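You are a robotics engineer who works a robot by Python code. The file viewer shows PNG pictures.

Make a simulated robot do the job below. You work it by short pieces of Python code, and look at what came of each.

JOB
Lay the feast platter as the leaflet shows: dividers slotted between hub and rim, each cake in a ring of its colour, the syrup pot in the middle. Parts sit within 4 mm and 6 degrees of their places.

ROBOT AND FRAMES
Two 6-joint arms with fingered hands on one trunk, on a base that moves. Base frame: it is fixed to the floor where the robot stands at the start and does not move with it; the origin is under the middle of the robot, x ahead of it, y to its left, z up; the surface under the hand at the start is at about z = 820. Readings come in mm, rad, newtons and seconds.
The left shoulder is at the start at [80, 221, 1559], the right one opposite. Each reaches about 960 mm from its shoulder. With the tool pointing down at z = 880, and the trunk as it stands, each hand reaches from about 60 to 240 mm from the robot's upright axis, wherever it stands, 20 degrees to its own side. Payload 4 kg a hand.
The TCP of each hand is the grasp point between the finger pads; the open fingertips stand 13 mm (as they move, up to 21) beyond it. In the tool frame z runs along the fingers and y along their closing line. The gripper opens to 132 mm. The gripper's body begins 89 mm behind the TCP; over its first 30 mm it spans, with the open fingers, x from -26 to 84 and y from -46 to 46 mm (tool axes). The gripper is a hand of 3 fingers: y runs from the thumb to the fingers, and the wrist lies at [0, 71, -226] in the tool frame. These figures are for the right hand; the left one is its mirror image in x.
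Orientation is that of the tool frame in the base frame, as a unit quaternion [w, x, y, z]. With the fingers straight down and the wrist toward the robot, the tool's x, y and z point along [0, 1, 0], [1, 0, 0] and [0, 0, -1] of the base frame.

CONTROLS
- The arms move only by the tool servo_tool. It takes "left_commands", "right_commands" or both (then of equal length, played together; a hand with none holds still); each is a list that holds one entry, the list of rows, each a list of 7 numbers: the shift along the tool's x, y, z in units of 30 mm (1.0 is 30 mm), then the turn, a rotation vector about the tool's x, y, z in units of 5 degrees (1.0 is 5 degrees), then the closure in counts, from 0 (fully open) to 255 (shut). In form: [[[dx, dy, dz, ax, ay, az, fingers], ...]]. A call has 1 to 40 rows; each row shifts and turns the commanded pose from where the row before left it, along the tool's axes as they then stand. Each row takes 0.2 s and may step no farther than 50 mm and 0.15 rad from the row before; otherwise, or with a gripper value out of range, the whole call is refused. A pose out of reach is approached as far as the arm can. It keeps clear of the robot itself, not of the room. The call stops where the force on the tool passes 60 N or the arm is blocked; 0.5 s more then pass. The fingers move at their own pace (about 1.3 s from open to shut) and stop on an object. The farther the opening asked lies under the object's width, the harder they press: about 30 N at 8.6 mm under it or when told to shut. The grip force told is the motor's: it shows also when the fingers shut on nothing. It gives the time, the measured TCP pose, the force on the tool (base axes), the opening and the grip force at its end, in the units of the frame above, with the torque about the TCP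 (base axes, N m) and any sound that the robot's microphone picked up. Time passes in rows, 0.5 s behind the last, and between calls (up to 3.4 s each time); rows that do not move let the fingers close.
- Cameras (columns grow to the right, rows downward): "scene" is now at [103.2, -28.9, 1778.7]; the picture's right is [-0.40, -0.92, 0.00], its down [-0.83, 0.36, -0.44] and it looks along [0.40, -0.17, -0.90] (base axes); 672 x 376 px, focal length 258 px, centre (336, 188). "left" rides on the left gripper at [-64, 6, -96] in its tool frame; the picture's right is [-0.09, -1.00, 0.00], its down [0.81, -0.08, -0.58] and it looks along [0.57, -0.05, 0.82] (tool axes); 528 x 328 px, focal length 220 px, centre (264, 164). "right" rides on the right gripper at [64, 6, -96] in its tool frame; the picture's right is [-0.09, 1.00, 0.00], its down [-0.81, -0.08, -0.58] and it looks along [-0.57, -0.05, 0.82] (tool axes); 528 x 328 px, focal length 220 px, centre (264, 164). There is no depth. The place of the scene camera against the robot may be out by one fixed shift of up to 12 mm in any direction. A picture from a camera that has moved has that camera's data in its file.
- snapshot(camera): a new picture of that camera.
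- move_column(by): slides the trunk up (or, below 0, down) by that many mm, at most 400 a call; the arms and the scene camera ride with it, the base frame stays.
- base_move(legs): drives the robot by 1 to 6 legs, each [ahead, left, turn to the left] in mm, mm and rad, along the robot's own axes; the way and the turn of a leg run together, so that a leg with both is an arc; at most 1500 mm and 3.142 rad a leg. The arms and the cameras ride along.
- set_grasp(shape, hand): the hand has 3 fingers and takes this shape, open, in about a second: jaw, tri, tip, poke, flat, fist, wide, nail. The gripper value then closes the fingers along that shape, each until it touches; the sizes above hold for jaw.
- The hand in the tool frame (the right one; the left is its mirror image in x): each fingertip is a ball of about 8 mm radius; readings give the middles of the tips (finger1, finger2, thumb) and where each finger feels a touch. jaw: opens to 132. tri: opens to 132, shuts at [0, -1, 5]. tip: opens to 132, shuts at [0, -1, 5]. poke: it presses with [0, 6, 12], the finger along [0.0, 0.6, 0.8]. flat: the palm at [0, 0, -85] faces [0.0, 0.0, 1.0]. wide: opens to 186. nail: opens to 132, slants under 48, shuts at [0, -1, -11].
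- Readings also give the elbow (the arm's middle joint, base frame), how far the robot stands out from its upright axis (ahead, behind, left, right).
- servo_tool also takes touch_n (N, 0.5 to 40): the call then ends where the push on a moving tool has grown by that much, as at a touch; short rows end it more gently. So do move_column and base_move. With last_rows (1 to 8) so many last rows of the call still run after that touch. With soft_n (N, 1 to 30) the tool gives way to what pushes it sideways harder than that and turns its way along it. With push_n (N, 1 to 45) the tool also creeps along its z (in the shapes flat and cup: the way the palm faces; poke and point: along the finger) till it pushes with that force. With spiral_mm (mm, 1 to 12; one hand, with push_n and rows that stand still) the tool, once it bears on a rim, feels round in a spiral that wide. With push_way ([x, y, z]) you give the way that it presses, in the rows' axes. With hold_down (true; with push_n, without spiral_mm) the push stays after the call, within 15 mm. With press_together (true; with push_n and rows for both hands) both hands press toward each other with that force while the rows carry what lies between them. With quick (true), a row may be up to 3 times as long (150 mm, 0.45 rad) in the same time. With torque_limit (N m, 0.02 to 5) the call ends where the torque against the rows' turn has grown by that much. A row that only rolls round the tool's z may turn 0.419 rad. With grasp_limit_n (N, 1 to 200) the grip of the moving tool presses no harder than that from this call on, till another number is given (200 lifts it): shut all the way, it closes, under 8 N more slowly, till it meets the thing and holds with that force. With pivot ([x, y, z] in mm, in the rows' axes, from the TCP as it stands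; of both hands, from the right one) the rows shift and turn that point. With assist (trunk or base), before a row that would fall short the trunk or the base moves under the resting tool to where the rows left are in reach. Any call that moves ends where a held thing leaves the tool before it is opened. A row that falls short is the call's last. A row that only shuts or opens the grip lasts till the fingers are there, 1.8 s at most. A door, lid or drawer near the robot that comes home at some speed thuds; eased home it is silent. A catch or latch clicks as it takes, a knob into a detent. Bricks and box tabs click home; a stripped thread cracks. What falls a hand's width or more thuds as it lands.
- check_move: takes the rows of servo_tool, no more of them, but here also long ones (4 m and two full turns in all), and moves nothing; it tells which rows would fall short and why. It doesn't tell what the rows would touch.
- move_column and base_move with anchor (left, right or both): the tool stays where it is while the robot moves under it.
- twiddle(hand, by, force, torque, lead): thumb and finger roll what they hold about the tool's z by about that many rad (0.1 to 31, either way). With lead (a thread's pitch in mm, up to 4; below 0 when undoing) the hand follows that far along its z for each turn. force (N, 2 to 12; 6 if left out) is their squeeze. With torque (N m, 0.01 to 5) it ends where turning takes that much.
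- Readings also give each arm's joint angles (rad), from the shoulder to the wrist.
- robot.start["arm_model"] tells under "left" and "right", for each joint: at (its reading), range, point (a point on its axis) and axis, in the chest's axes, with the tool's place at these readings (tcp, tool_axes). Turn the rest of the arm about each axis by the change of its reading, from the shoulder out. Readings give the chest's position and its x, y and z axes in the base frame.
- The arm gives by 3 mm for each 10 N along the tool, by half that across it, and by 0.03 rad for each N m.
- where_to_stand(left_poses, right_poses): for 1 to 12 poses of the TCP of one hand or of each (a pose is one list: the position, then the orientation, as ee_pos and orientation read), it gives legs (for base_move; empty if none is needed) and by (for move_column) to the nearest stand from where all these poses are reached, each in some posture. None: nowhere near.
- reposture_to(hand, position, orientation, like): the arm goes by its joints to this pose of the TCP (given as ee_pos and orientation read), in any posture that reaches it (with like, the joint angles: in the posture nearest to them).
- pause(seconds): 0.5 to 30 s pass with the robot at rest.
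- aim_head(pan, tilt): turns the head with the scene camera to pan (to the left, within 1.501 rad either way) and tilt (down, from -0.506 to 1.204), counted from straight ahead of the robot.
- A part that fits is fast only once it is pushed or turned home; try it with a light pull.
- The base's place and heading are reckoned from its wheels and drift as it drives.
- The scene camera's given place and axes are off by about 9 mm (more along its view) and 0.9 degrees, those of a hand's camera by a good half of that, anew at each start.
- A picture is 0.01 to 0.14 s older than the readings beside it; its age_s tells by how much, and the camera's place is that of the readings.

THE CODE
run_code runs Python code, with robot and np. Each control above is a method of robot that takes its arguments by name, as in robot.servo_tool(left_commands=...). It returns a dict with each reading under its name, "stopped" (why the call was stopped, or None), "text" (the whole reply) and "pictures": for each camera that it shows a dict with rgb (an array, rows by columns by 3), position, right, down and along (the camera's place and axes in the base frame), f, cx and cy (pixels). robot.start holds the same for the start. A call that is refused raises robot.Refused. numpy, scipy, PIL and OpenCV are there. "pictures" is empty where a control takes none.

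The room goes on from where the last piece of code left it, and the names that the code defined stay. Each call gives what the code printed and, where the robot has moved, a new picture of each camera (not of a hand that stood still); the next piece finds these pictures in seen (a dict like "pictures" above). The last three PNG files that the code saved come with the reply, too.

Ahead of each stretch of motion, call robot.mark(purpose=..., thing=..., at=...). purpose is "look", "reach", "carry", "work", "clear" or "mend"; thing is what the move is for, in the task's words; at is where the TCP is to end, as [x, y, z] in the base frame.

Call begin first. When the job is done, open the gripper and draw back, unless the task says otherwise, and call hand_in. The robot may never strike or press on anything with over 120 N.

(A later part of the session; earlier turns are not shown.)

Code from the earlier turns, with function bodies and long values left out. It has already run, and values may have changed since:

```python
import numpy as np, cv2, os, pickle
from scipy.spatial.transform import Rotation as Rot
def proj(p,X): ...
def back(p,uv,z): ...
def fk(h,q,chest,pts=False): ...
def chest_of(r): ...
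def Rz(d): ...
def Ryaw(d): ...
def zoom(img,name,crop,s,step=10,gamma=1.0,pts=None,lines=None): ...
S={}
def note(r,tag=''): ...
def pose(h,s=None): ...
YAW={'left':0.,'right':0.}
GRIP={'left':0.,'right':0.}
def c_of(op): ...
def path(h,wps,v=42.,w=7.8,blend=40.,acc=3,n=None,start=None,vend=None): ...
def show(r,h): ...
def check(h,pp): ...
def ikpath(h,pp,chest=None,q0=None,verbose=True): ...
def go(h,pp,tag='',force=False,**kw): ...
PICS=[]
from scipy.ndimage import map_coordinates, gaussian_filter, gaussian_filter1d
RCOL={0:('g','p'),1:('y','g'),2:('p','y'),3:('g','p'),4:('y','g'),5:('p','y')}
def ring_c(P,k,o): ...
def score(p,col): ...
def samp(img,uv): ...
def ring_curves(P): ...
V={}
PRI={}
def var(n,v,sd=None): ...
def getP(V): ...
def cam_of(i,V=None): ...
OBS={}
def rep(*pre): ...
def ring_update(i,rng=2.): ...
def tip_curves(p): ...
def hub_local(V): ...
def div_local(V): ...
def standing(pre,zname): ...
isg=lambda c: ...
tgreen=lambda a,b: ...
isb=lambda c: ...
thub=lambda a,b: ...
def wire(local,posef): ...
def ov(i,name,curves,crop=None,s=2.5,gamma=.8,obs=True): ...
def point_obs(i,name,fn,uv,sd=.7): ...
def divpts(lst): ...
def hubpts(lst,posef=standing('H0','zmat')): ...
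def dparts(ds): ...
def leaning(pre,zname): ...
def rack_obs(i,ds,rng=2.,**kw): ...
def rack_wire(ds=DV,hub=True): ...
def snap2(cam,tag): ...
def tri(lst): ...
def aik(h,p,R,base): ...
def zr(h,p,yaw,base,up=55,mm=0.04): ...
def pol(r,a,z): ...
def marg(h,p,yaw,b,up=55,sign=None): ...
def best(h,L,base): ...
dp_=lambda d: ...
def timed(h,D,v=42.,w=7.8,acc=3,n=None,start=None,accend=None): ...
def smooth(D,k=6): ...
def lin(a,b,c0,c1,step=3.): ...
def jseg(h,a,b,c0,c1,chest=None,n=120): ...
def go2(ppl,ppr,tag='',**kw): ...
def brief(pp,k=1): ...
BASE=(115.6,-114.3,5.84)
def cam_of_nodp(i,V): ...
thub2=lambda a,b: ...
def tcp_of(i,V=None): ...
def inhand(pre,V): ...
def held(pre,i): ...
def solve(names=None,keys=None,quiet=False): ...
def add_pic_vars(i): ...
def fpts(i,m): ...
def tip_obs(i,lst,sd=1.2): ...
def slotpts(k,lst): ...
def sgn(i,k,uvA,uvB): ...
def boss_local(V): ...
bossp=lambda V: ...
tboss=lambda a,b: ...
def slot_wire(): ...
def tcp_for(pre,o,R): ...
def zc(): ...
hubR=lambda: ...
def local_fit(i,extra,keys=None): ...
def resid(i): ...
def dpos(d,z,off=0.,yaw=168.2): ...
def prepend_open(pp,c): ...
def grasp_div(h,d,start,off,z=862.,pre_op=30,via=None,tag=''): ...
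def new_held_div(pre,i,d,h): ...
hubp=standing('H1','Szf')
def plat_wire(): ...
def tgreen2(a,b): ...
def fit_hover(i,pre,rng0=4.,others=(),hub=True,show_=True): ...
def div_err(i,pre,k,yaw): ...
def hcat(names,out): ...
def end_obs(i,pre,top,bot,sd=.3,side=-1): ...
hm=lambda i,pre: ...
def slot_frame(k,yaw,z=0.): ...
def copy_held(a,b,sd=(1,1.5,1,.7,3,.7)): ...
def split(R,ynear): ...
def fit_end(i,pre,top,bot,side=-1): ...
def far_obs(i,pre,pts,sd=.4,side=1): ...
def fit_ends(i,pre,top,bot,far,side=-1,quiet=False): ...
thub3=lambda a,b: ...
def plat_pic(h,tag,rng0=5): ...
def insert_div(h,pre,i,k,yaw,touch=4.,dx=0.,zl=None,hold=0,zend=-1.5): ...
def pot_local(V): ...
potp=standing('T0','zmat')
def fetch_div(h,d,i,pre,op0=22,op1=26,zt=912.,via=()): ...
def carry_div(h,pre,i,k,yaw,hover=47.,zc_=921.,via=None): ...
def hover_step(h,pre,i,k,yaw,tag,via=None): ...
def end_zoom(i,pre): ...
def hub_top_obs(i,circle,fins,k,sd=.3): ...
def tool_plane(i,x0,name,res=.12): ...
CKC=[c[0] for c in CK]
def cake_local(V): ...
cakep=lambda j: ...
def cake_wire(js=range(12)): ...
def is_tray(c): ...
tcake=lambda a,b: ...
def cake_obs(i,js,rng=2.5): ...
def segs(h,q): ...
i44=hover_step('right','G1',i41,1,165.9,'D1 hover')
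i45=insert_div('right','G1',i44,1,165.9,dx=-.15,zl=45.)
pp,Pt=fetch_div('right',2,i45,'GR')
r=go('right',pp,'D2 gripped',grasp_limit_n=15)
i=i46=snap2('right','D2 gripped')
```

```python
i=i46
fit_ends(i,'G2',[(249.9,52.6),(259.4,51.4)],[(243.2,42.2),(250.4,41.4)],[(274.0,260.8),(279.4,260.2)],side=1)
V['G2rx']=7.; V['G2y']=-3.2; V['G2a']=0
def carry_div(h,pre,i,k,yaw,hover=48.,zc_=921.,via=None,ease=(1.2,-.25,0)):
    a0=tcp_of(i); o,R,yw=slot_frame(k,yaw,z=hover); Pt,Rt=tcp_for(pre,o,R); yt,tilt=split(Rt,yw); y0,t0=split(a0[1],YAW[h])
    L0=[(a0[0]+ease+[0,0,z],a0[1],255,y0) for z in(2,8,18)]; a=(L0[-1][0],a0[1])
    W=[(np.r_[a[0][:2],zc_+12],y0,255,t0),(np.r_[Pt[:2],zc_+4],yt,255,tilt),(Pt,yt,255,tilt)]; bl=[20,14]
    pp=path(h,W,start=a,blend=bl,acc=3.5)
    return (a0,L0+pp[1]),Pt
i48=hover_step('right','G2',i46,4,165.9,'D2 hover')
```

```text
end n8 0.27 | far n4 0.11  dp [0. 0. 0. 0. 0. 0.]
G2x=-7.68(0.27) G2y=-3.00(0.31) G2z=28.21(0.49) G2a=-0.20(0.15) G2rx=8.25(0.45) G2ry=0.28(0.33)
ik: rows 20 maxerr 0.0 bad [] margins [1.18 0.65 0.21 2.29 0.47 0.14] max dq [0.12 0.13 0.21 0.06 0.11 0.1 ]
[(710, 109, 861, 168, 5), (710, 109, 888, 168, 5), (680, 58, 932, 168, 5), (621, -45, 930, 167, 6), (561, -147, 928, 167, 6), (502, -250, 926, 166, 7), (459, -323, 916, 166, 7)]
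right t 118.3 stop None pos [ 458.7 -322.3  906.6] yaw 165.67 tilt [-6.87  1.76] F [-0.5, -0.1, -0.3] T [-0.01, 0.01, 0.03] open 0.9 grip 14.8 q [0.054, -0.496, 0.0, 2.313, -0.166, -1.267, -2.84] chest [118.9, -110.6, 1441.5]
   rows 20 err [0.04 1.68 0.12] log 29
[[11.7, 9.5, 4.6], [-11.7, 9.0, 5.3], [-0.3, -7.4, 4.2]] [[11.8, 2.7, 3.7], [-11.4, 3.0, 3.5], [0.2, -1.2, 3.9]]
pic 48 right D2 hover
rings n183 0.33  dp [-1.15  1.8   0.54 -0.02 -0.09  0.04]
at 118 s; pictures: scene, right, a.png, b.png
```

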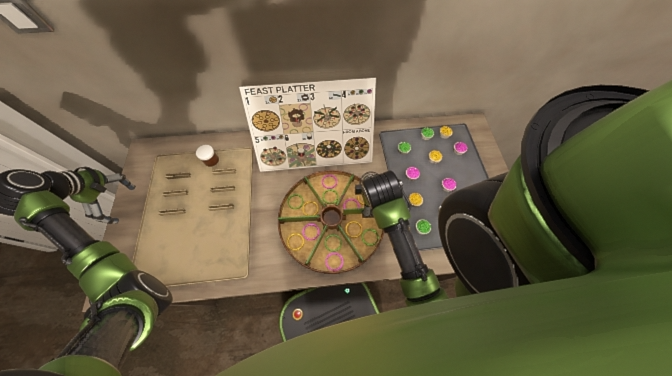

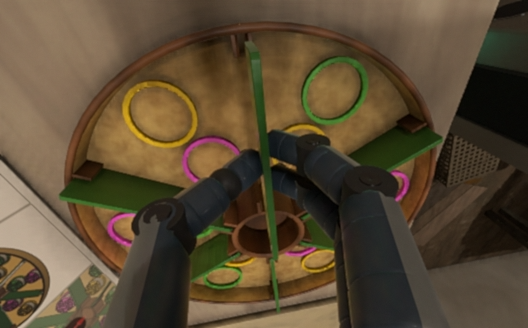

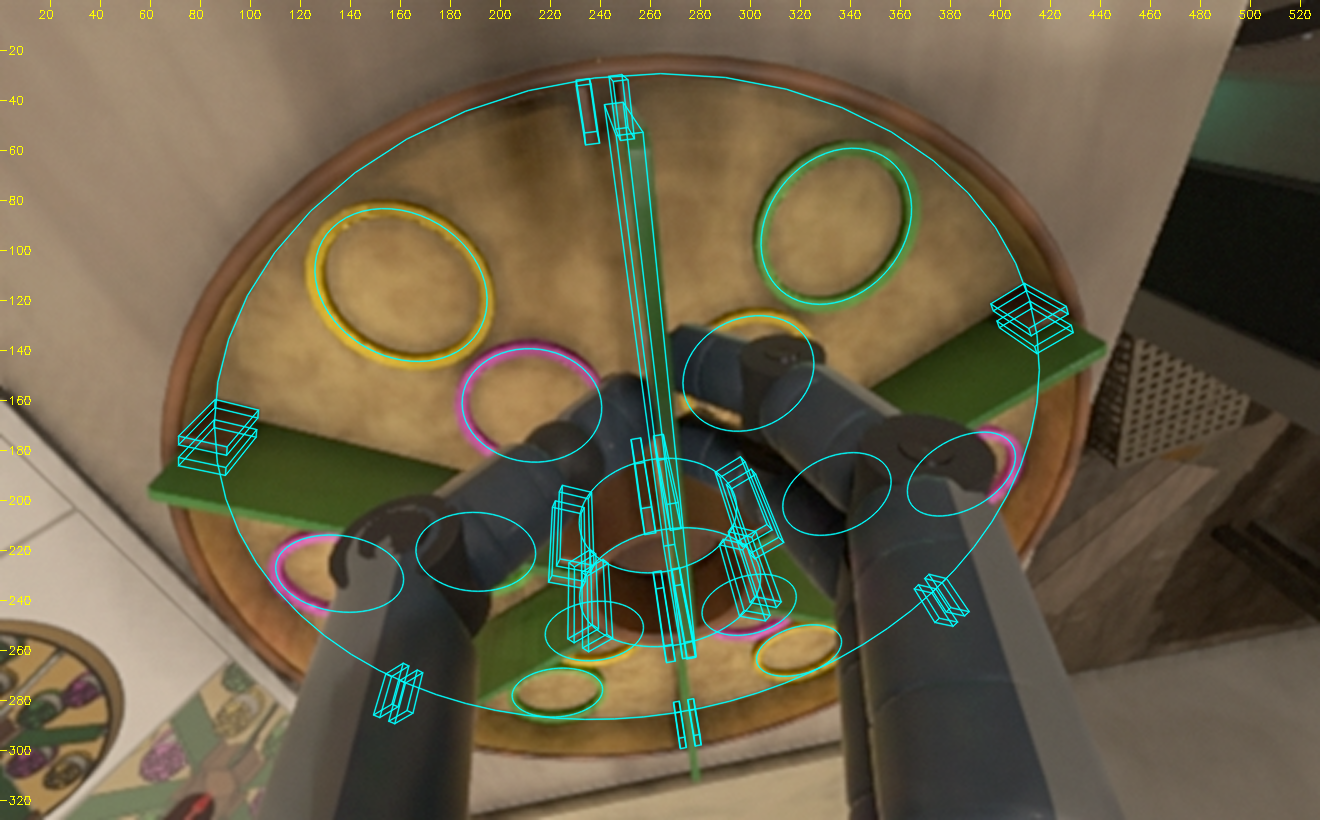

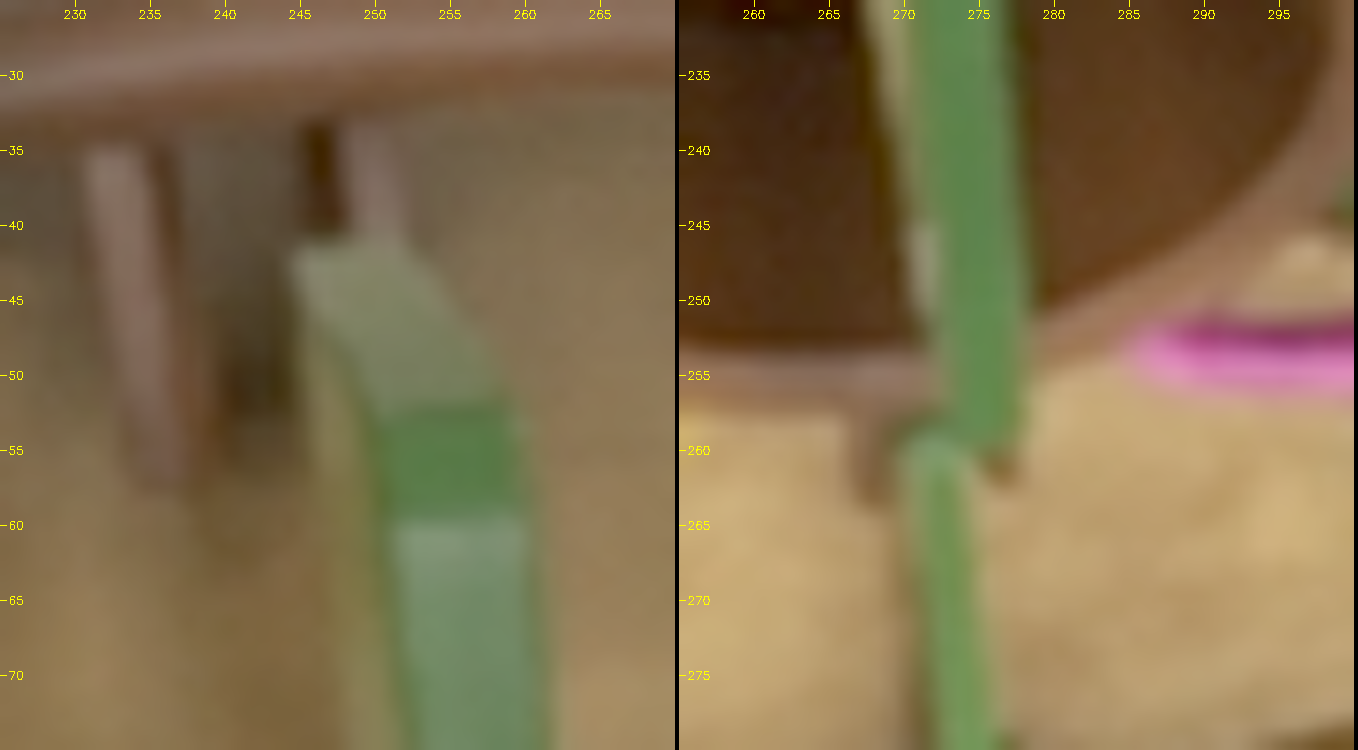

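```python
i=i48
for k in [k for k in OBS if k[1] in('end','far','held')]: OBS.pop(k)
solve(quiet=True); ring_update(i,2); solve(quiet=True); rep('right','P','Szf','p44_','p45_','p48_')
fit_ends(i,'G2',[(249.9,52.8),(259.3,51.6)],[(244.5,41.5),(251.7,40.8)],[(273.0,260.3),(278.4,259.7)],side=1)
div_err(i,'G2',4,165.9)
q=cam_of(i); print('lip radius',np.hypot(*(back(q,np.array([(228,34.9),(240,33.4),(255,31.7),(266,31.0)]),V['Szf']+23)-zc())[:,:2].T))
ov(i,'a.png',wire(hub_local,hubp),(210,165,325,275),8,gamma=.6,obs=False); ov(i,'b.png',slot_wire()+ring_curves(getP(V)),(110,15,380,150),5,gamma=.7,obs=False)
```

```text
right0=1.13(0.28) right1=-4.08(0.63) right2=-7.75(0.94) right3=0.25(0.05) right4=-0.01(0.05) right5=0.05(0.05) right6=0.10(0.13)
Pcx=485.92(0.20) Pcy=-215.23(0.24) Pz=833.18(1.07) Pth=-14.16(0.05) PR1=81.96(0.08) PR2=141.01(0.13) Prr=25.34(0.02)
Szf=829.80(1.09)
p44_0=-0.68(0.43) p44_1=0.79(0.42) p44_2=-0.02(0.27) p44_3=0.14(0.10) p44_4=-0.01(0.10) p44_5=0.14(0.05)
p45_0=-1.23(0.41) p45_1=0.51(0.39) p45_2=0.84(0.30) p45_3=0.19(0.11) p45_4=0.04(0.10) p45_5=0.06(0.06)
p48_0=-0.80(0.41) p48_1=1.60(0.33) p48_2=0.50(0.29) p48_3=-0.03(0.06) p48_4=-0.08(0.06) p48_5=0.04(0.05)
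rings n183 0.32 | end n8 0.32 | far n4 0.08  dp [-0.8   1.6   0.5  -0.03 -0.08  0.04]
G2x=-7.61(0.27) G2y=-2.39(0.31) G2z=28.67(0.49) G2a=-0.46(0.16) G2rx=7.10(0.46) G2ry=0.68(0.33)
near bottom [-0.86 -1.64 47.81] far bottom [-0.87 -2.16 49.29] mid top [-1.32 -1.88 48.55]
lip radius [173.28 173.13 173.29 173.43]
at 118 s; pictures: a.png, b.png
```

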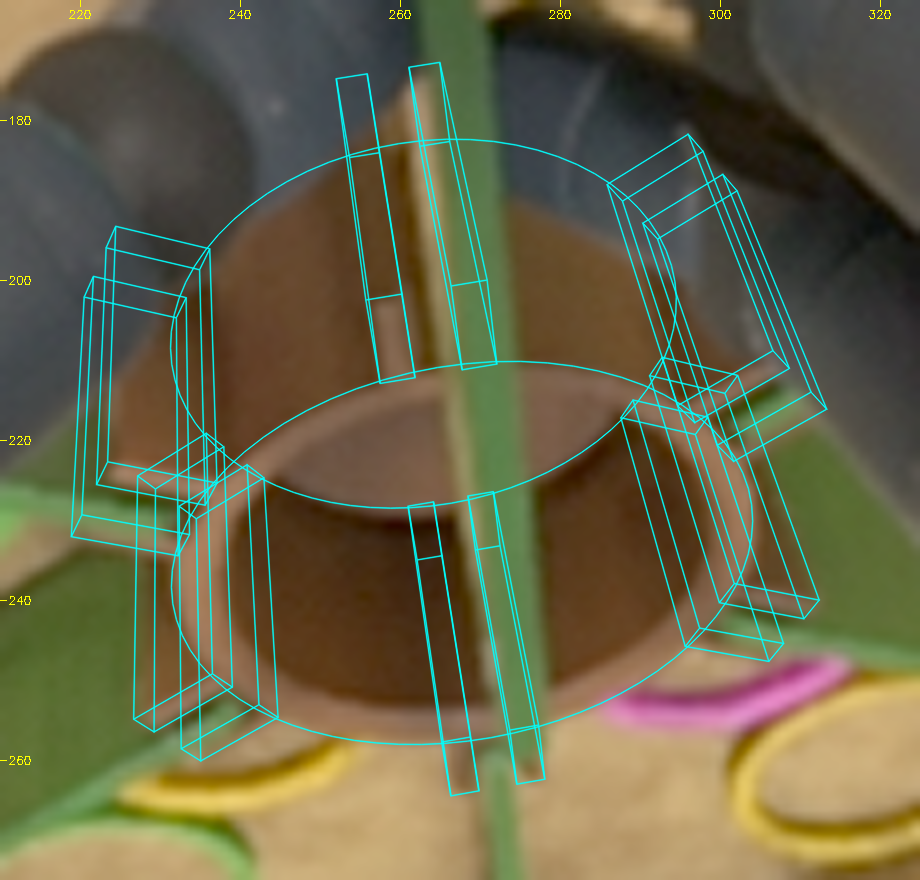

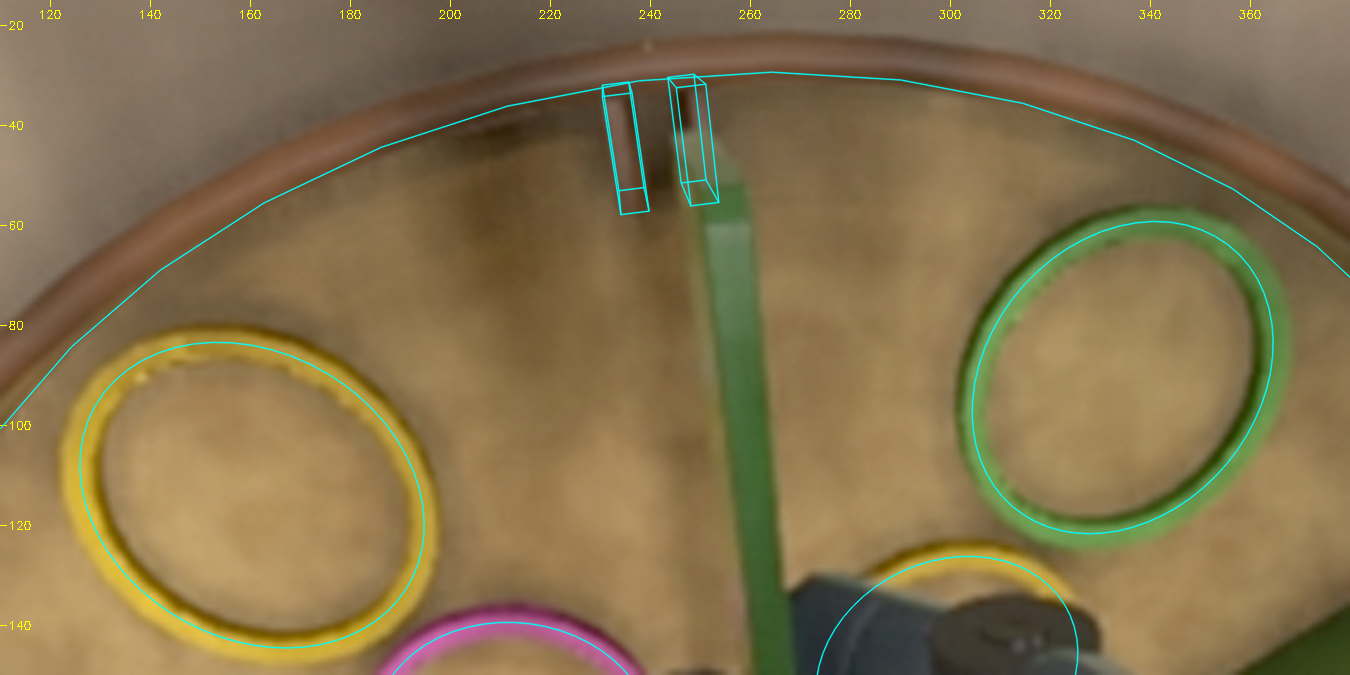

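```python
i49=insert_div('right','G2',i48,4,165.9,zl=46.)
```

```text
ik: rows 12 maxerr 0.0 bad [] margins [1.79 0.65 0.26 2.72 0.75 0.13] max dq [0.   0.   0.01 0.   0.01 0.  ]
right t 121.5 stop stopped in row 12 (right hand): the force on the tool changed by as much as was asked; the commanded pose now lies on the row's line, as far along as the tool got pos [ 459.5 -326.1  859.1] yaw 166.08 tilt [-6.71  2.45] F [0.2, -0.6, 1.9] T [-0.04, 0.0, 0.0] open 0.9 grip 15.0 q [0.079, -0.504, 0.0, 2.176, -0.148, -1.114, -2.843] chest [118.9, -110.5, 1441.5]
   rows 12 err [-0.17 -1.09  2.15] log 30
[[11.7, 9.5, 4.6], [-11.7, 9.0, 5.3], [-0.3, -7.4, 4.2]] [[11.5, 3.3, 4.3], [-10.6, 2.3, 3.8], [-0.3, -1.5, 4.1]]
pic 49 right seated 4
rings n97 0.34  dp [-0.15  0.13 -0.55 -0.02  0.01  0.12]
near bottom [ 0.64 -0.11  0.64] far bottom [0.64 0.01 0.68] mid top [ 0.62 -0.13  0.66]
at 122 s; pictures: scene, right, a.png
```

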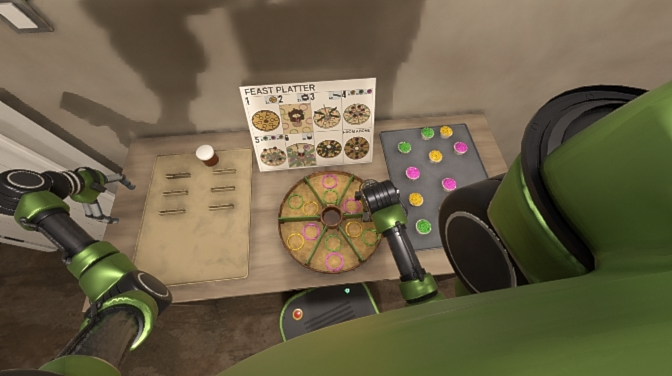

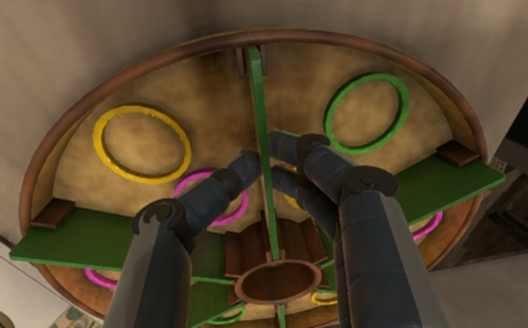

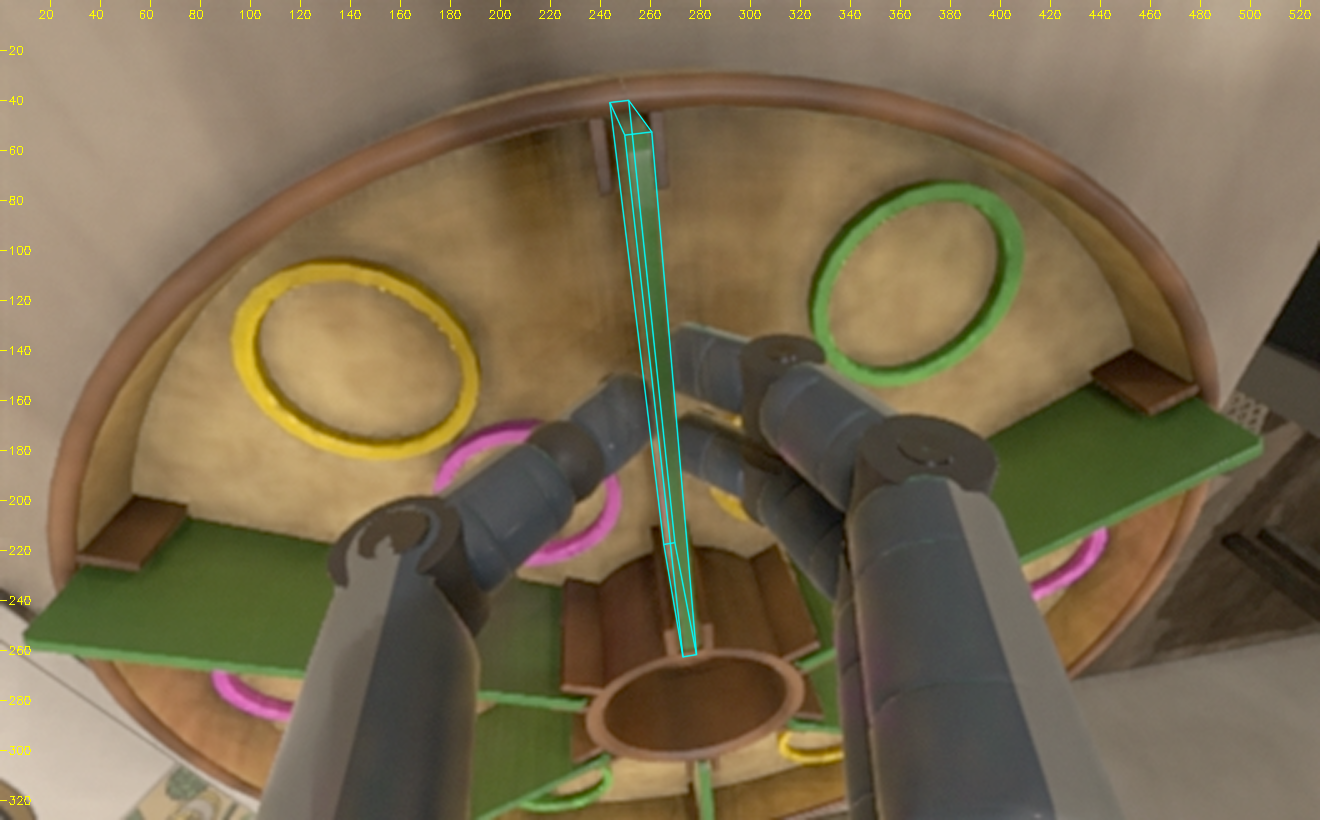

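```python
from scipy.ndimage import binary_fill_holes
res=[]
for j,k,o in((39,2,0),(39,3,0),(28,3,0),(24,0,1),(24,1,1),(35,0,1),(33,0,1)):
    q=cam_of(j); p=PICS[j]; c=ring_c(getP(V),k,o); sc=score(p,RCOL[k][o]); rows=[]
    for t in np.linspace(0,2*np.pi,48,endpoint=False):
        e=np.array([np.cos(t),np.sin(t),0]); rr=np.arange(14,36,.1); uv=proj(q,np.r_[c[:2],V['Szf']]+rr[:,None]*e)
        if uv.min()<2 or uv[:,1].max()>326: continue
        v=samp(sc,uv); b=np.percentile(v,10); m=v.max()
        if m-b<.12 or samp(p['rgb'].mean(2),uv[[0,-1]]).min()<70: continue
        on=np.where(v>b+.45*(m-b))[0]
        if on[0]==0 or on[-1]==len(rr)-1 or len(on)<.9*(on[-1]-on[0]): continue
        X=np.r_[c[:2],V['Szf']]+25*e; s=((X-q['position'])@e)/(q['position'][2]-V['Szf'])
        rows.append((s,rr[on[0]],rr[on[-1]]))
    res+=rows
res=np.array(res)
import matplotlib; matplotlib.use('Agg'); import matplotlib.pyplot as plt
plt.figure(figsize=(8,5)); plt.plot(res[:,0],res[:,1],'.',res[:,0],res[:,2],'.'); plt.grid(); plt.xlabel('slope'); plt.savefig('a.png'); plt.close()
s=res[:,0]; 
print('outer, far side',np.polyfit(s[s>.1],res[s>.1,2],1),'inner, far side',np.polyfit(s[s>.1],res[s>.1,1],1))
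print('outer, near side',np.polyfit(s[s<-.1],res[s<-.1,2],1),'inner, near side',np.polyfit(s[s<-.1],res[s<-.1,1],1))
zoom(PICS[39]['rgb'],'b.png',(150,35,260,150),8,gamma=.8)
```

```text
Traceback (most recent call last):
  File "code75", line 17, in <module>
    import matplotlib; matplotlib.use('Agg'); import matplotlib.pyplot as plt
    ^^^^^^^^^^^^^^^^^
ModuleNotFoundError: No module named 'matplotlib'
at 122 s; pictures: none, as the robot has not moved
```

```python
s=res[:,0]; print(len(s))
print('outer, far side',np.polyfit(s[s>.1],res[s>.1,2],1),'inner, far side',np.polyfit(s[s>.1],res[s>.1,1],1))
print('outer, near side',np.polyfit(s[s<-.1],res[s<-.1,2],1),'inner, near side',np.polyfit(s[s<-.1],res[s<-.1,1],1))
for a in np.arange(-1,1.1,.2):
    m=(s>=a)&(s<a+.2)
    if m.sum(): print('%.1f'%(a+.1),m.sum(),np.median(res[m,1:],0))
zoom(PICS[39]['rgb'],'b.png',(150,35,260,150),8,gamma=.8)
```

```text
170
outer, far side [ 5.6  27.38] inner, far side [ 1.32 23.25]
outer, near side [ 0.6 27.1] inner, near side [ 4.91 23.21]
-0.5 10 [20.9 26.8]
-0.3 19 [22.  26.9]
-0.1 20 [22.5  27.15]
0.1 12 [23.3  27.85]
0.3 14 [23.7 29. ]
0.5 23 [24.  30.3]
0.7 39 [24.2 31.3]
0.9 33 [24.4 32.2]
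at 122 s; pictures: b.png
```

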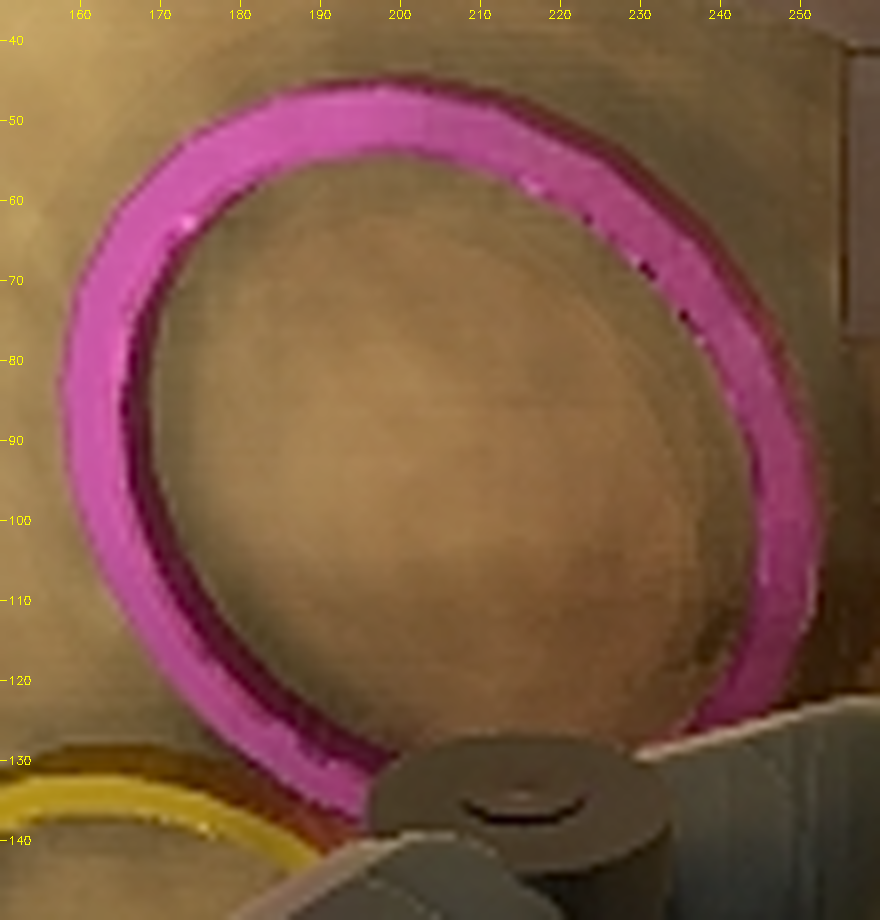

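```python
ZF=V['Szf']+.7; ZT=V['ztray']
def finger_balls(op):
    """op: gap between pads; returns centres (tool frame) and radii"""
    w=op/2+8; out=[]
    def chain(P,Rr):
        for (a,b,ra,rb) in zip(P[:-1],P[1:],Rr[:-1],Rr[1:]):
            for t in np.linspace(0,1,9): out.append((*(np.array(a)+(np.array(b)-a)*t),ra+(rb-ra)*t))
    wt=w+.6; chain([(0,-wt,4),(0,-(wt+11-(wt-23.5)*.14),-16.5),(0,-(50.5+(wt-23.5)*.49),-47.5)],[8.3,10.3,11.5])
    wf=w-.6
    for x in(12,-12): chain([(x,wf,5),(x,wf+13.3-(wf-23)*.237,-16.8),(x,45.4+(wf-23)*.44,-49)],[8,9.5,10.5])
    A=np.array(out); return A[:,:3],A[:,3]
def sd_box(P,lo,hi):
    d=np.maximum(lo-P,P-hi); return np.linalg.norm(np.maximum(d,0),axis=1)+np.minimum(d.max(1),0)
def sd_ann(P,c,r0,r1,z0,z1):
    r=np.hypot(*(P[:,:2]-c[:2]).T); return sd_box(np.c_[r,P[:,2]],np.array([r0,z0]),np.array([r1,z1]))
def sd_cake(P,c):
    r=np.hypot(*(P[:,:2]-c[:2]).T); z=P[:,2]-c[2]
    return np.minimum(sd_box(np.c_[r,z],np.array([-1,0]),np.array([25,21.])),sd_box(np.c_[r,z],np.array([-1,0]),np.array([18,29.])))
PLACED=[]; ONTRAY=set(range(12))
def rc(k,o): return np.r_[ring_c(getP(V),k,o)[:2],ZF]
def kpos(j): return np.array([V['K%dx'%j],V['K%dy'%j],ZT])
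def clear_plat(P,r,skip=None):
    c=np.r_[V['Pcx'],V['Pcy'],ZF]; Q=P-c; o={}
    o['hub']=(sd_ann(Q,np.zeros(2),-1,36,0,39.7)-r).min(); o['rim']=(sd_ann(Q,np.zeros(2),173,180,-5,24)-r).min()
    f=9e9;d=9e9;g=9e9
    for k in range(6):
        L=Q@Rz(V['Pth']+30+60*k)
        f=min(f,(sd_box(L,np.array([30,-6.7,0]),np.array([48,6.7,39.7]))-r).min(),(sd_box(L,np.array([160,-6.7,0]),np.array([175,6.7,22]))-r).min())
        d=min(d,(sd_box(L,np.array([36,-2.6,0]),np.array([173,2.6,41.7]))-r).min())
        for oo in(0,1): g=min(g,(sd_ann(P,rc(k,oo),23.25,27.3,ZF-1,ZF+4.6)-r).min())
    o['fins']=f;o['div']=d;o['ring']=g;o['floor']=(P[:,2]-ZF-r).min()
    o['cakes']=min([99]+[(sd_cake(P,rc(*x))-r).min() for x in PLACED if x!=skip]); return o
def hand_balls(P,R,op):
    A,r=finger_balls(op); return P+A@R.T,r
HG=15.5
def cake_place(k,o,yaw,phi,hg=HG,dy=0.,z=0.):
    """cake pose and TCP pose; the cake leans toward the fingers' side by phi, its low edge z over the floor"""
    yv=np.array([np.cos(np.radians(yaw)),np.sin(np.radians(yaw)),0]); T=Rot.from_rotvec(np.cross([0,0,1],yv)*np.radians(phi)).as_matrix()
    edge=rc(k,o)+(20.9+dy)*yv+[0,0,z]; oc=edge-T@(20.9*yv)
    Rt=T@Ryaw(yaw); return oc,T,oc-Rt@np.array([0,.6,hg+4.5]),Rt
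for phi in(0,8,11,13,15):
    oc,T,P,R=cake_place(3,0,V['Pth']+180,phi,dy=-.5 if phi else 0)
    f=lambda d:' '.join('%s %.1f'%(a,b) for a,b in d.items() if b<9)
    print(phi,'held:',f(clear_plat(*hand_balls(P,R,45))),'| open 52:',f(clear_plat(*hand_balls(P+[0,0,1],R,52))),'| open 55, +3:',f(clear_plat(*hand_balls(P+[0,0,3],R,55))))
def reach(P,R,z,h='right'): return aik(h,P,R,(*BASE,z))
for z in(1500,1545,1585):
    print(z,[(k,dy_,'%.2f/%.2f'%(reach(*cake_place(k,0,V['Pth']+60*k+dy_,13)[2:],z)[0],reach(*cake_place(k,0,V['Pth']+60*k+dy_,13,z=13)[2:],z)[0])) for k,dy_ in((0,0),(0,-10),(1,0),(1,10),(2,0),(3,0),(4,0),(5,0))])
```

```text
0 held: hub -7.7 fins 2.1 div 6.0 ring 3.3 floor 7.0 | open 52: hub -9.0 fins 0.9 div 5.6 ring 3.5 floor 8.0 | open 55, +3: hub -10.3 fins 0.8 div 5.5 ring 5.4
8 held: hub 0.5 fins 6.6 ring 1.7 floor 5.7 | open 52: hub -1.8 fins 5.4 div 8.9 ring 1.6 floor 6.2 | open 55, +3: hub -2.2 fins 5.3 div 8.8 ring 3.4 floor 8.0
11 held: hub 3.7 fins 8.4 ring 1.0 floor 5.1 | open 52: hub 1.3 fins 7.2 ring 0.9 floor 5.5 | open 55, +3: hub 0.8 fins 7.0 ring 2.6 floor 7.2
13 held: hub 5.7 ring 0.5 floor 4.7 | open 52: hub 3.3 fins 8.3 ring 0.3 floor 4.9 | open 55, +3: hub 2.7 fins 8.1 ring 2.0 floor 6.6
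15 held: hub 7.8 ring -0.0 floor 4.3 | open 52: hub 5.3 ring -0.2 floor 4.4 | open 55, +3: hub 4.6 ring 1.4 floor 6.0
1500 [(0, 0, '-0.25/-0.29'), (0, -10, '-0.21/-0.25'), (1, 0, '-0.28/-0.32'), (1, 10, '-0.25/-0.29'), (2, 0, '-0.04/-0.07'), (3, 0, '0.62/0.61'), (4, 0, '0.51/0.50'), (5, 0, '0.07/0.04')]
1545 [(0, 0, '-0.10/-0.15'), (0, -10, '-0.07/-0.11'), (1, 0, '-0.11/-0.16'), (1, 10, '-0.09/-0.14'), (2, 0, '0.07/0.03'), (3, 0, '0.67/0.65'), (4, 0, '0.56/0.54'), (5, 0, '0.16/0.13')]
1585 [(0, 0, '0.09/0.02'), (0, -10, '0.10/0.04'), (1, 0, '0.14/0.03'), (1, 10, '0.12/0.04'), (2, 0, '0.17/0.13'), (3, 0, '0.71/0.70'), (4, 0, '0.61/0.59'), (5, 0, '0.25/0.22')]
at 122 s; pictures: none, as the robot has not moved
```

```python
ZC=902.
def tray_clear(j,yaw,op=64,tray=None):
    P=kpos(j)+[0,0,HG+4.5]; B_,r=hand_balls(P,Ryaw(yaw),op)
    return min([99]+[(sd_cake(B_,kpos(m))-r).min() for m in (tray or ONTRAY) if m!=j])
def carry_marg(j,py,k,o,yaw,phi,z):
    P0=kpos(j)+[0,0,HG+4.5]; oc,T,P1,R1=cake_place(k,o,yaw,phi,z=13); m=9; qs=[]
    L=[(P0,Ryaw(py))]+[(np.r_[(P0+(P1-P0)*t)[:2],ZC],Ryaw(py+(yaw-py)*t)) for t in np.linspace(0,1,7)]
    L+=[cake_place(k,o,yaw,phi*f,z=zz)[2:] for f,zz in((.5,32),(1,13),(1,0))]
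    for P,R in L:
        mm,q=reach(P,R,z); m=min(m,mm)
        if q is None: return mm
        qs.append(q)
    if np.abs(np.diff(np.array(qs),axis=0)).max()>2.5: return -2
    return m
th=V['Pth']
for k,yaw in((3,th+180),(2,th+120),(1,th+60+8),(0,th-8),(5,th-60),(4,th-120)):
    print('ring',k,RCOL[k][0],'yaw %.0f'%yaw)
    for j in range(12):
        if CKC[j]!=RCOL[k][0]: continue
        ok=[(abs(py-yaw),py,carry_marg(j,py,k,0,yaw,13,1585),tray_clear(j,py)) for py in range(-210,181,15)]
        ok=[x for x in ok if x[2]>.0 and x[3]>6]; ok.sort()
        print('   cake',j,kpos(j)[:2],['%d:%.2f/%d'%x[1:] for x in ok[:5]])
```

```text
ring 3 g yaw 166
   cake 4 [ 704.09 -677.78] []
   cake 5 [ 668.73 -562.92] ['135:0.31/36', '120:0.44/40', '105:0.53/38', '90:0.41/41', '75:0.21/41']
   cake 6 [ 390.93 -593.02] ['105:0.40/25', '90:0.53/22', '75:0.55/25', '60:0.56/26', '45:0.52/27']
   cake 7 [ 364.2  -493.12] ['120:0.28/25', '105:0.46/22', '90:0.52/25', '75:0.54/33', '60:0.57/43']
ring 2 p yaw 106
   cake 0 [ 603.88 -767.52] []
   cake 1 [ 557.62 -545.54] ['105:0.13/37', '120:0.13/30', '90:0.13/41', '135:0.13/24', '75:0.13/49']
   cake 2 [ 477.96 -649.56] ['105:0.13/32', '120:0.13/25', '90:0.13/42', '75:0.13/49', '60:0.13/48']
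   cake 3 [ 297.97 -682.04] ['90:0.13/36', '75:0.13/48', '60:0.13/46', '45:0.13/41', '30:0.13/30']
ring 1 y yaw 54
   cake 8 [ 688.27 -751.18] []
   cake 9 [ 597.62 -657.44] []
   cake 10 [ 460.28 -511.29] []
   cake 11 [ 368.88 -728.89] []
ring 0 g yaw -22
   cake 4 [ 704.09 -677.78] []
   cake 5 [ 668.73 -562.92] []
   cake 6 [ 390.93 -593.02] []
   cake 7 [ 364.2  -493.12] []
ring 5 p yaw -74
   cake 0 [ 603.88 -767.52] []
   cake 1 [ 557.62 -545.54] ['-75:0.07/37', '-60:0.00/36', '-90:0.15/37', '-105:0.22/42', '-120:0.22/48']
   cake 2 [ 477.96 -649.56] ['-90:0.04/53', '-105:0.11/54', '-120:0.19/49', '-135:0.22/49', '-150:0.22/47']
   cake 3 [ 297.97 -682.04] ['-120:0.01/47', '-135:0.09/46', '-150:0.18/42', '-165:0.22/30', '-180:0.22/19']
ring 4 y yaw -134
   cake 8 [ 688.27 -751.18] []
   cake 9 [ 597.62 -657.44] ['-135:0.11/37', '-150:0.37/42', '-165:0.51/35', '-180:0.54/28', '-195:0.39/27']
   cake 10 [ 460.28 -511.29] ['-135:0.47/27', '-120:0.32/26', '-150:0.59/26', '-105:0.18/27', '-165:0.59/19']
   cake 11 [ 368.88 -728.89] ['-135:0.24/41', '-120:0.14/52', '-150:0.35/30', '-105:0.05/48', '-165:0.39/19']
at 122 s; pictures: none, as the robot has not moved
```

```python
def cake_pose(k,o,yaw,phi,zb,hg=HG,dy=0.):
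    """by the height zb of the cake's bottom centre"""
    oc,T,P,R=cake_place(k,o,yaw,phi,hg,dy); d=np.array([0,0,ZF+zb-oc[2]]); return oc+d,T,P+d,R
for k,yaw in((0,th-8),(0,th-12),(1,th+68),(1,th+72)):
    print('ring',k,'yaw %.0f'%yaw)
    for zb in(54,42,30,18,12,4.7):
        print('  zb',zb,' '.join('%d:%.2f/%.0f'%(phi,reach(*cake_pose(k,0,yaw,phi,zb)[2:],1586)[0],min(list(clear_plat(*hand_balls(*cake_pose(k,0,yaw,phi,zb)[2:],45)).values())[:4])) for phi in(-15,-10,-5,0,5,9,13)))
```

```text
ring 0 yaw -22
  zb 54 -15:0.18/17 -10:0.11/19 -5:0.05/22 0:-0.01/25 5:-0.05/28 9:-0.08/31 13:-0.10/33
  zb 42 -15:0.22/7 -10:0.15/10 -5:0.08/12 0:0.03/15 5:-0.01/18 9:-0.04/20 13:-0.06/22
  zb 30 -15:0.25/-1 -10:0.18/2 -5:0.12/5 0:0.07/8 5:0.02/10 9:-0.00/12 13:-0.01/14
  zb 18 -15:0.29/-9 -10:0.22/-6 -5:0.16/-2 0:0.11/2 5:0.07/5 9:0.04/8 13:0.04/9
  zb 12 -15:0.31/-12 -10:0.24/-9 -5:0.18/-6 0:0.13/-1 5:0.09/3 9:0.07/6 13:0.07/8
  zb 4.7 -15:0.33/-15 -10:0.26/-13 -5:0.20/-9 0:0.15/-5 5:0.11/-1 9:0.10/3 13:0.10/6
ring 0 yaw -26
  zb 54 -15:0.20/16 -10:0.13/19 -5:0.07/22 0:0.01/25 5:-0.03/28 9:-0.06/30 13:-0.09/32
  zb 42 -15:0.23/7 -10:0.17/9 -5:0.10/11 0:0.05/14 5:0.00/17 9:-0.02/19 13:-0.04/22
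  zb 30 -15:0.27/-1 -10:0.20/2 -5:0.14/4 0:0.09/6 5:0.04/8 9:0.02/11 13:0.00/13
  zb 18 -15:0.31/-9 -10:0.24/-5 -5:0.18/-1 0:0.12/1 5:0.08/4 9:0.06/6 13:0.05/8
  zb 12 -15:0.32/-11 -10:0.26/-9 -5:0.20/-5 0:0.14/-1 5:0.10/2 9:0.08/4 13:0.07/7
  zb 4.7 -15:0.35/-14 -10:0.28/-11 -5:0.22/-8 0:0.17/-4 5:0.13/-0 9:0.11/2 13:0.11/5
ring 1 yaw 54
  zb 54 -15:0.14/17 -10:0.07/19 -5:0.01/22 0:-0.05/25 5:-0.09/28 9:-0.11/31 13:-0.12/33
  zb 42 -15:0.18/7 -10:0.11/10 -5:0.05/12 0:-0.01/15 5:-0.05/18 9:-0.07/20 13:-0.07/22
  zb 30 -15:0.22/-1 -10:0.14/2 -5:0.08/5 0:0.03/8 5:-0.00/10 9:-0.02/12 13:-0.02/14
  zb 18 -15:0.25/-9 -10:0.18/-6 -5:0.12/-2 0:0.07/2 5:0.04/5 9:0.03/8 13:0.04/9
  zb 12 -15:0.27/-12 -10:0.20/-9 -5:0.14/-6 0:0.10/-1 5:0.06/3 9:0.06/6 13:0.08/8
  zb 4.7 -15:0.29/-15 -10:0.23/-13 -5:0.17/-9 0:0.12/-5 5:0.09/-1 9:0.09/3 13:0.13/6
ring 1 yaw 58
  zb 54 -15:0.16/16 -10:0.09/19 -5:0.02/22 0:-0.03/25 5:-0.07/28 9:-0.10/30 13:-0.11/32
  zb 42 -15:0.19/7 -10:0.12/9 -5:0.06/11 0:0.01/14 5:-0.03/17 9:-0.06/19 13:-0.07/22
  zb 30 -15:0.23/-1 -10:0.16/2 -5:0.10/4 0:0.05/6 5:0.01/8 9:-0.01/11 13:-0.01/13
  zb 18 -15:0.27/-9 -10:0.20/-5 -5:0.14/-1 0:0.09/1 5:0.05/4 9:0.04/6 13:0.05/8
  zb 12 -15:0.28/-11 -10:0.22/-9 -5:0.16/-5 0:0.11/-1 5:0.08/2 9:0.06/4 13:0.08/7
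  zb 4.7 -15:0.31/-14 -10:0.24/-11 -5:0.18/-8 0:0.13/-4 5:0.10/-0 9:0.10/2 13:0.13/5
at 122 s; pictures: none, as the robot has not moved
```

```python
from scipy.ndimage import maximum_filter1d
def base_now():
    c,R=chest_of(S); return (c[0]-5*R[0,0],c[1]-5*R[1,0],np.degrees(np.arctan2(R[1,0],R[0,0])),c[2])
def dense(h,wps,start,blend=30.,c0=None,v=42.,w=7.8):
    p0,R0=start; y0,t0=split(R0,YAW[h]); K=[np.r_[p0,y0,GRIP[h] if c0 is None else c0,t0]]
    for wp in wps: K.append(np.r_[wp[0],wp[1],wp[2],wp[3] if len(wp)>3 else np.zeros(3)])
    K=np.array(K,float); D=[K[0]]
    for i in range(1,len(K)-1):
        a,b,c=K[i-1],K[i],K[i+1]; la,lc=np.linalg.norm((b-a)[:3])+1e-9,np.linalg.norm((c-b)[:3])+1e-9
        bl=blend[i-1] if hasattr(blend,'__len__') else blend; b1,b2=bl if hasattr(bl,'__len__') else (bl,bl)
        A=b+(a-b)*min(.5 if i>1 else .9,b1/la); C_=b+(c-b)*min(.5 if i<len(K)-2 else .9,b2/lc)
        for t in np.linspace(0,1,20): D.append((1-t)**2*A+2*t*(1-t)*b+t*t*C_)
    D.append(K[-1]); D=np.array(D); d=np.diff(D,axis=0)
    s=np.r_[0,np.cumsum(np.maximum(np.linalg.norm(d[:,:3],axis=1)/v,np.hypot(d[:,3],np.degrees(np.linalg.norm(d[:,5:],axis=1)))/w)+1e-9)]
    u=np.linspace(0,s[-1],max(12,int(s[-1]*8))); Q=np.stack([np.interp(u,s,D[:,k]) for k in range(8)],1)
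    return [(q[:3],Rot.from_rotvec(q[5:]).as_matrix()@Ryaw(q[3]),q[4]) for q in Q]
def autopitch(h,D,want=.05,base=None):
    base=base or base_now(); sh=np.array(base[:2])+(Rz(base[2])@[79,221 if h=='left' else -221,0])[:2]; need=[];ax=[]
    for p,R,*_ in D:
        v=(p+R@[0,71,-226])[:2]-sh; v/=np.linalg.norm(v); a=np.array([v[1],-v[0],0]); ax.append(a); b=0
        while b<40:
            q=aik(h,p,Rot.from_rotvec(a*np.radians(b)).as_matrix()@R,base)[1]
            if q is not None and q[5]>-2.007+want: break
            b+=1
        need.append(b)
    need=np.array(need,float); n=len(D)
    if need.max()==0: return D
    e=gaussian_filter1d(maximum_filter1d(need,13),4,mode='nearest'); r=np.minimum(1,np.minimum(np.arange(n),n-1-np.arange(n))/5.)
    e=np.maximum(e*r,np.where(r>0,need,0))
    return [(d[0],Rot.from_rotvec(a*np.radians(b)).as_matrix()@d[1],*d[2:]) for d,a,b in zip(D,ax,e)]
def path_clear(pp,op_of=lambda c:132*(1-c/255),held_op=None,skip=None,j=None):
    o={}; prev=pp[0]
    for P,R,c,_ in pp[1]:
        for t in(.5,1):
            B_,r=hand_balls(prev[0]+(P-prev[0])*t,R,held_op or op_of(c)); d=clear_plat(B_,r,skip)
            d['tray']=min([99]+[(sd_cake(B_,kpos(m))-r).min() for m in ONTRAY if m!=j])
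            for k,v in d.items(): o[k]=min(o.get(k,99),v)
        prev=(P,R)
    return ' '.join('%s %.1f'%(a,b) for a,b in o.items() if b<15)
a=tcp_of(i49); y0,t0=split(a[1],YAW['right'])
tg=kpos(7)+[0,0,HG+4.5+28]
D=dense('right',[(np.r_[a[0][:2],906],y0,c_of(22),t0),(np.r_[tg[:2],900],112,c_of(64)),(tg,112,c_of(64))],a,[(18,25),(25,15)],c0=c_of(22))
pp=prepend_open(timed('right',autopitch('right',D),acc=3.5),c_of(22)); ikpath('right',pp); brief(pp); print(tray_clear(7,112))
robot.mark(purpose='reach',thing='green cake',at=list(map(float,kpos(7)+[0,0,20])))
r=go('right',pp,'over cake 7')
r=robot.move_column(by=143,anchor='right'); note(r,'column up'); show(r,'right'); print(r['stopped'],S['trunk travel left (down, up)'])
def tray_pic(tag,js=None):
    i=snap2('right',tag); add_pic_vars(i)
    for k_ in range(6): PRI['p%d_%d'%(i,k_)]=(0,1.2 if k_<3 else .15)
    for rng in(5,3,2): o=cake_obs(i,sorted(ONTRAY),rng); local_fit(i,[])
    resid(i); return i
i50=tray_pic('over cake 7'); i51=snap2('scene','6 dividers'); print(S['right_fingertips'])
ov(i50,'a.png',cake_wire(ONTRAY)); zoom(PICS[i51]['rgb'],'b.png',(275,170,395,290),7)
```

```text
ik: rows 12 maxerr 0.0 bad [] margins [1.04 0.52 0.21 2.52 0.77 0.15] max dq [0.13 0.04 0.07 0.05 0.07 0.06]
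[(459, -326, 859, 166, 7), (459, -326, 871, 166, 7), (459, -327, 895, 166, 7), (448, -346, 905, 159, 6), (434, -370, 904, 152, 5), (421, -394, 904, 144, 4), (407, -418, 903, 136, 3), (394, -442, 902, 129, 2), (380, -465, 901, 121, 1), (370, -483, 899, 115, 0), (364, -493, 886, 112, 0), (364, -493, 876, 112, 0)]
23.38358067785094
right hand would fall short: row 5, 6, 7, 8, 9, 10, 11 (row 5: the arm would meet the robot's body; short by 3.0 mm and 0.017 rad; no clear posture reaches the last pose from here; it does with the base 100.0 mm ahead and 0.0 to the left; it does with the tool turned by [0.244, -0.105, 0.0] rad about the base axes; with assist the robot looks for a place from which the rows are in reach)
right fingertips at the last pose, as now bent (base frame): [[349.0, -489.0, 869.0], [372.0, -480.0, 869.0], [366.0, -499.0, 870.0]]
ik: rows 12 maxerr 0.0 bad [] margins [1.04 0.52 0.21 2.52 0.77 0.15] max dq [0.13 0.04 0.07 0.05 0.07 0.06]
Traceback (most recent call last):
  File "code80", line 46, in <module>
    r=go('right',pp,'over cake 7')
  File "code7", line 16, in go
    print(t); ikpath(h,pp); raise RuntimeError('would fall short')
                            ^^^^^^^^^^^^^^^^^^^^^^^^^^^^^^^^^^^^^^
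RuntimeError: would fall short
at 122 s; pictures: scene
```

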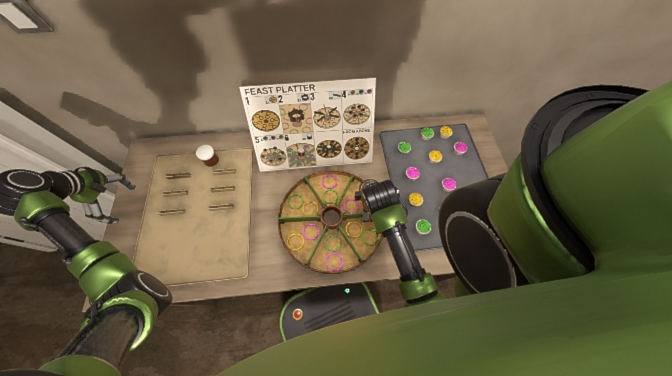

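```python
def probe(P,R,h='right'):
    a=pose(h); a1=(a[0]+[0,0,45],a[1]); D=lin(a,a1,0,0)+lin(a1,(np.array(P,float),R),0,0)[1:]
    pp=timed(h,D,v=150,w=25,acc=1,accend=1); t=check(h,pp).split('\n')[0]; n=len(pp[1])
    bad=[int(x) for x in t.split('row ')[1].split(' (')[0].split(',')] if 'would fall short' in t else []
    q=aik(h,P,R,base_now())[1]; c,Rc=chest_of(S); E=Rc.T@(fk(h,q,chest_of(S),True)[2][3]-c)
    return n in bad,E,q,('body' in t)
for P,yaws in(((364,-493,880),(112,90,75,60,45)),((391,-593,880),(120,105,90,60)),((298,-682,880),(90,60)),((460,-511,880),(130,110,90)),((408,-195,880),(166,)),((349,-181,880),(130,150,180))):
    for y in yaws:
        b,E,q,bd=probe(P,Ryaw(y)); print(P,y,'short' if b else 'ok',bd,'elbow',E.round(0),'q',q)
```

```text
(364, -493, 880) 112 short True elbow [ -52.  -87. -329.] q [ 0.81 -0.61  0.    2.27 -0.35 -1.05 -2.58]
(364, -493, 880) 90 short True elbow [ -53. -115. -338.] q [ 0.69 -0.56  0.    2.24 -0.59 -1.3  -2.11]
(364, -493, 880) 75 short True elbow [ -43. -130. -346.] q [ 0.65 -0.51  0.    2.22 -0.67 -1.5  -1.88]
(364, -493, 880) 60 short True elbow [ -30. -143. -353.] q [ 0.64 -0.46  0.    2.18 -0.7  -1.69 -1.68]
(364, -493, 880) 45 short True elbow [ -14. -153. -360.] q [ 0.65 -0.4   0.    2.15 -0.71 -1.86 -1.5 ]
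(391, -593, 880) 120 short True elbow [  32. -139. -365.] q [ 1.08 -0.35  0.    2.11 -0.05 -1.07 -3.07]
(391, -593, 880) 105 short True elbow [  29. -146. -366.] q [ 1.01 -0.34  0.    2.1  -0.28 -1.13 -2.7 ]
(391, -593, 880) 90 short True elbow [  30. -157. -369.] q [ 0.95 -0.31  0.    2.08 -0.46 -1.25 -2.39]
(391, -593, 880) 60 short True elbow [  46. -185. -374.] q [ 0.88 -0.22  0.    2.01 -0.67 -1.58 -1.91]
(298, -682, 880) 90 short True elbow [  68. -178. -374.] q [ 1.39 -0.22  0.    2.   -0.2  -1.12 -2.84]
(298, -682, 880) 60 short True elbow [  70. -199. -376.] q [ 1.29 -0.16  0.    1.95 -0.54 -1.35 -2.24]
(460, -511, 880) 130 short True elbow [  -4. -154. -362.] q [ 0.69 -0.38  0.    2.14 -0.2  -1.09 -2.83]
(460, -511, 880) 110 short True elbow [  -0. -168. -365.] q [ 0.61 -0.35  0.    2.11 -0.46 -1.24 -2.39]
(460, -511, 880) 90 short True elbow [  14. -183. -370.] q [ 0.55 -0.29  0.    2.07 -0.62 -1.46 -2.05]
(408, -195, 880) 166 ok False elbow [ -36. -327. -344.] q [-0.76 -0.52  0.    2.22 -0.62 -1.39 -2.02]
(349, -181, 880) 130 ok False elbow [  10. -333. -354.] q [-1.05 -0.45  0.    2.18 -0.68 -1.98 -1.32]
(349, -181, 880) 150 ok False elbow [   3. -357. -344.] q [-1.08 -0.52  0.    2.22 -0.71 -1.76 -1.55]
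(349, -181, 880) 180 ok False elbow [ -19. -386. -325.] q [-1.05 -0.63  0.    2.28 -0.64 -1.37 -1.95]
at 122 s; pictures: scene
```

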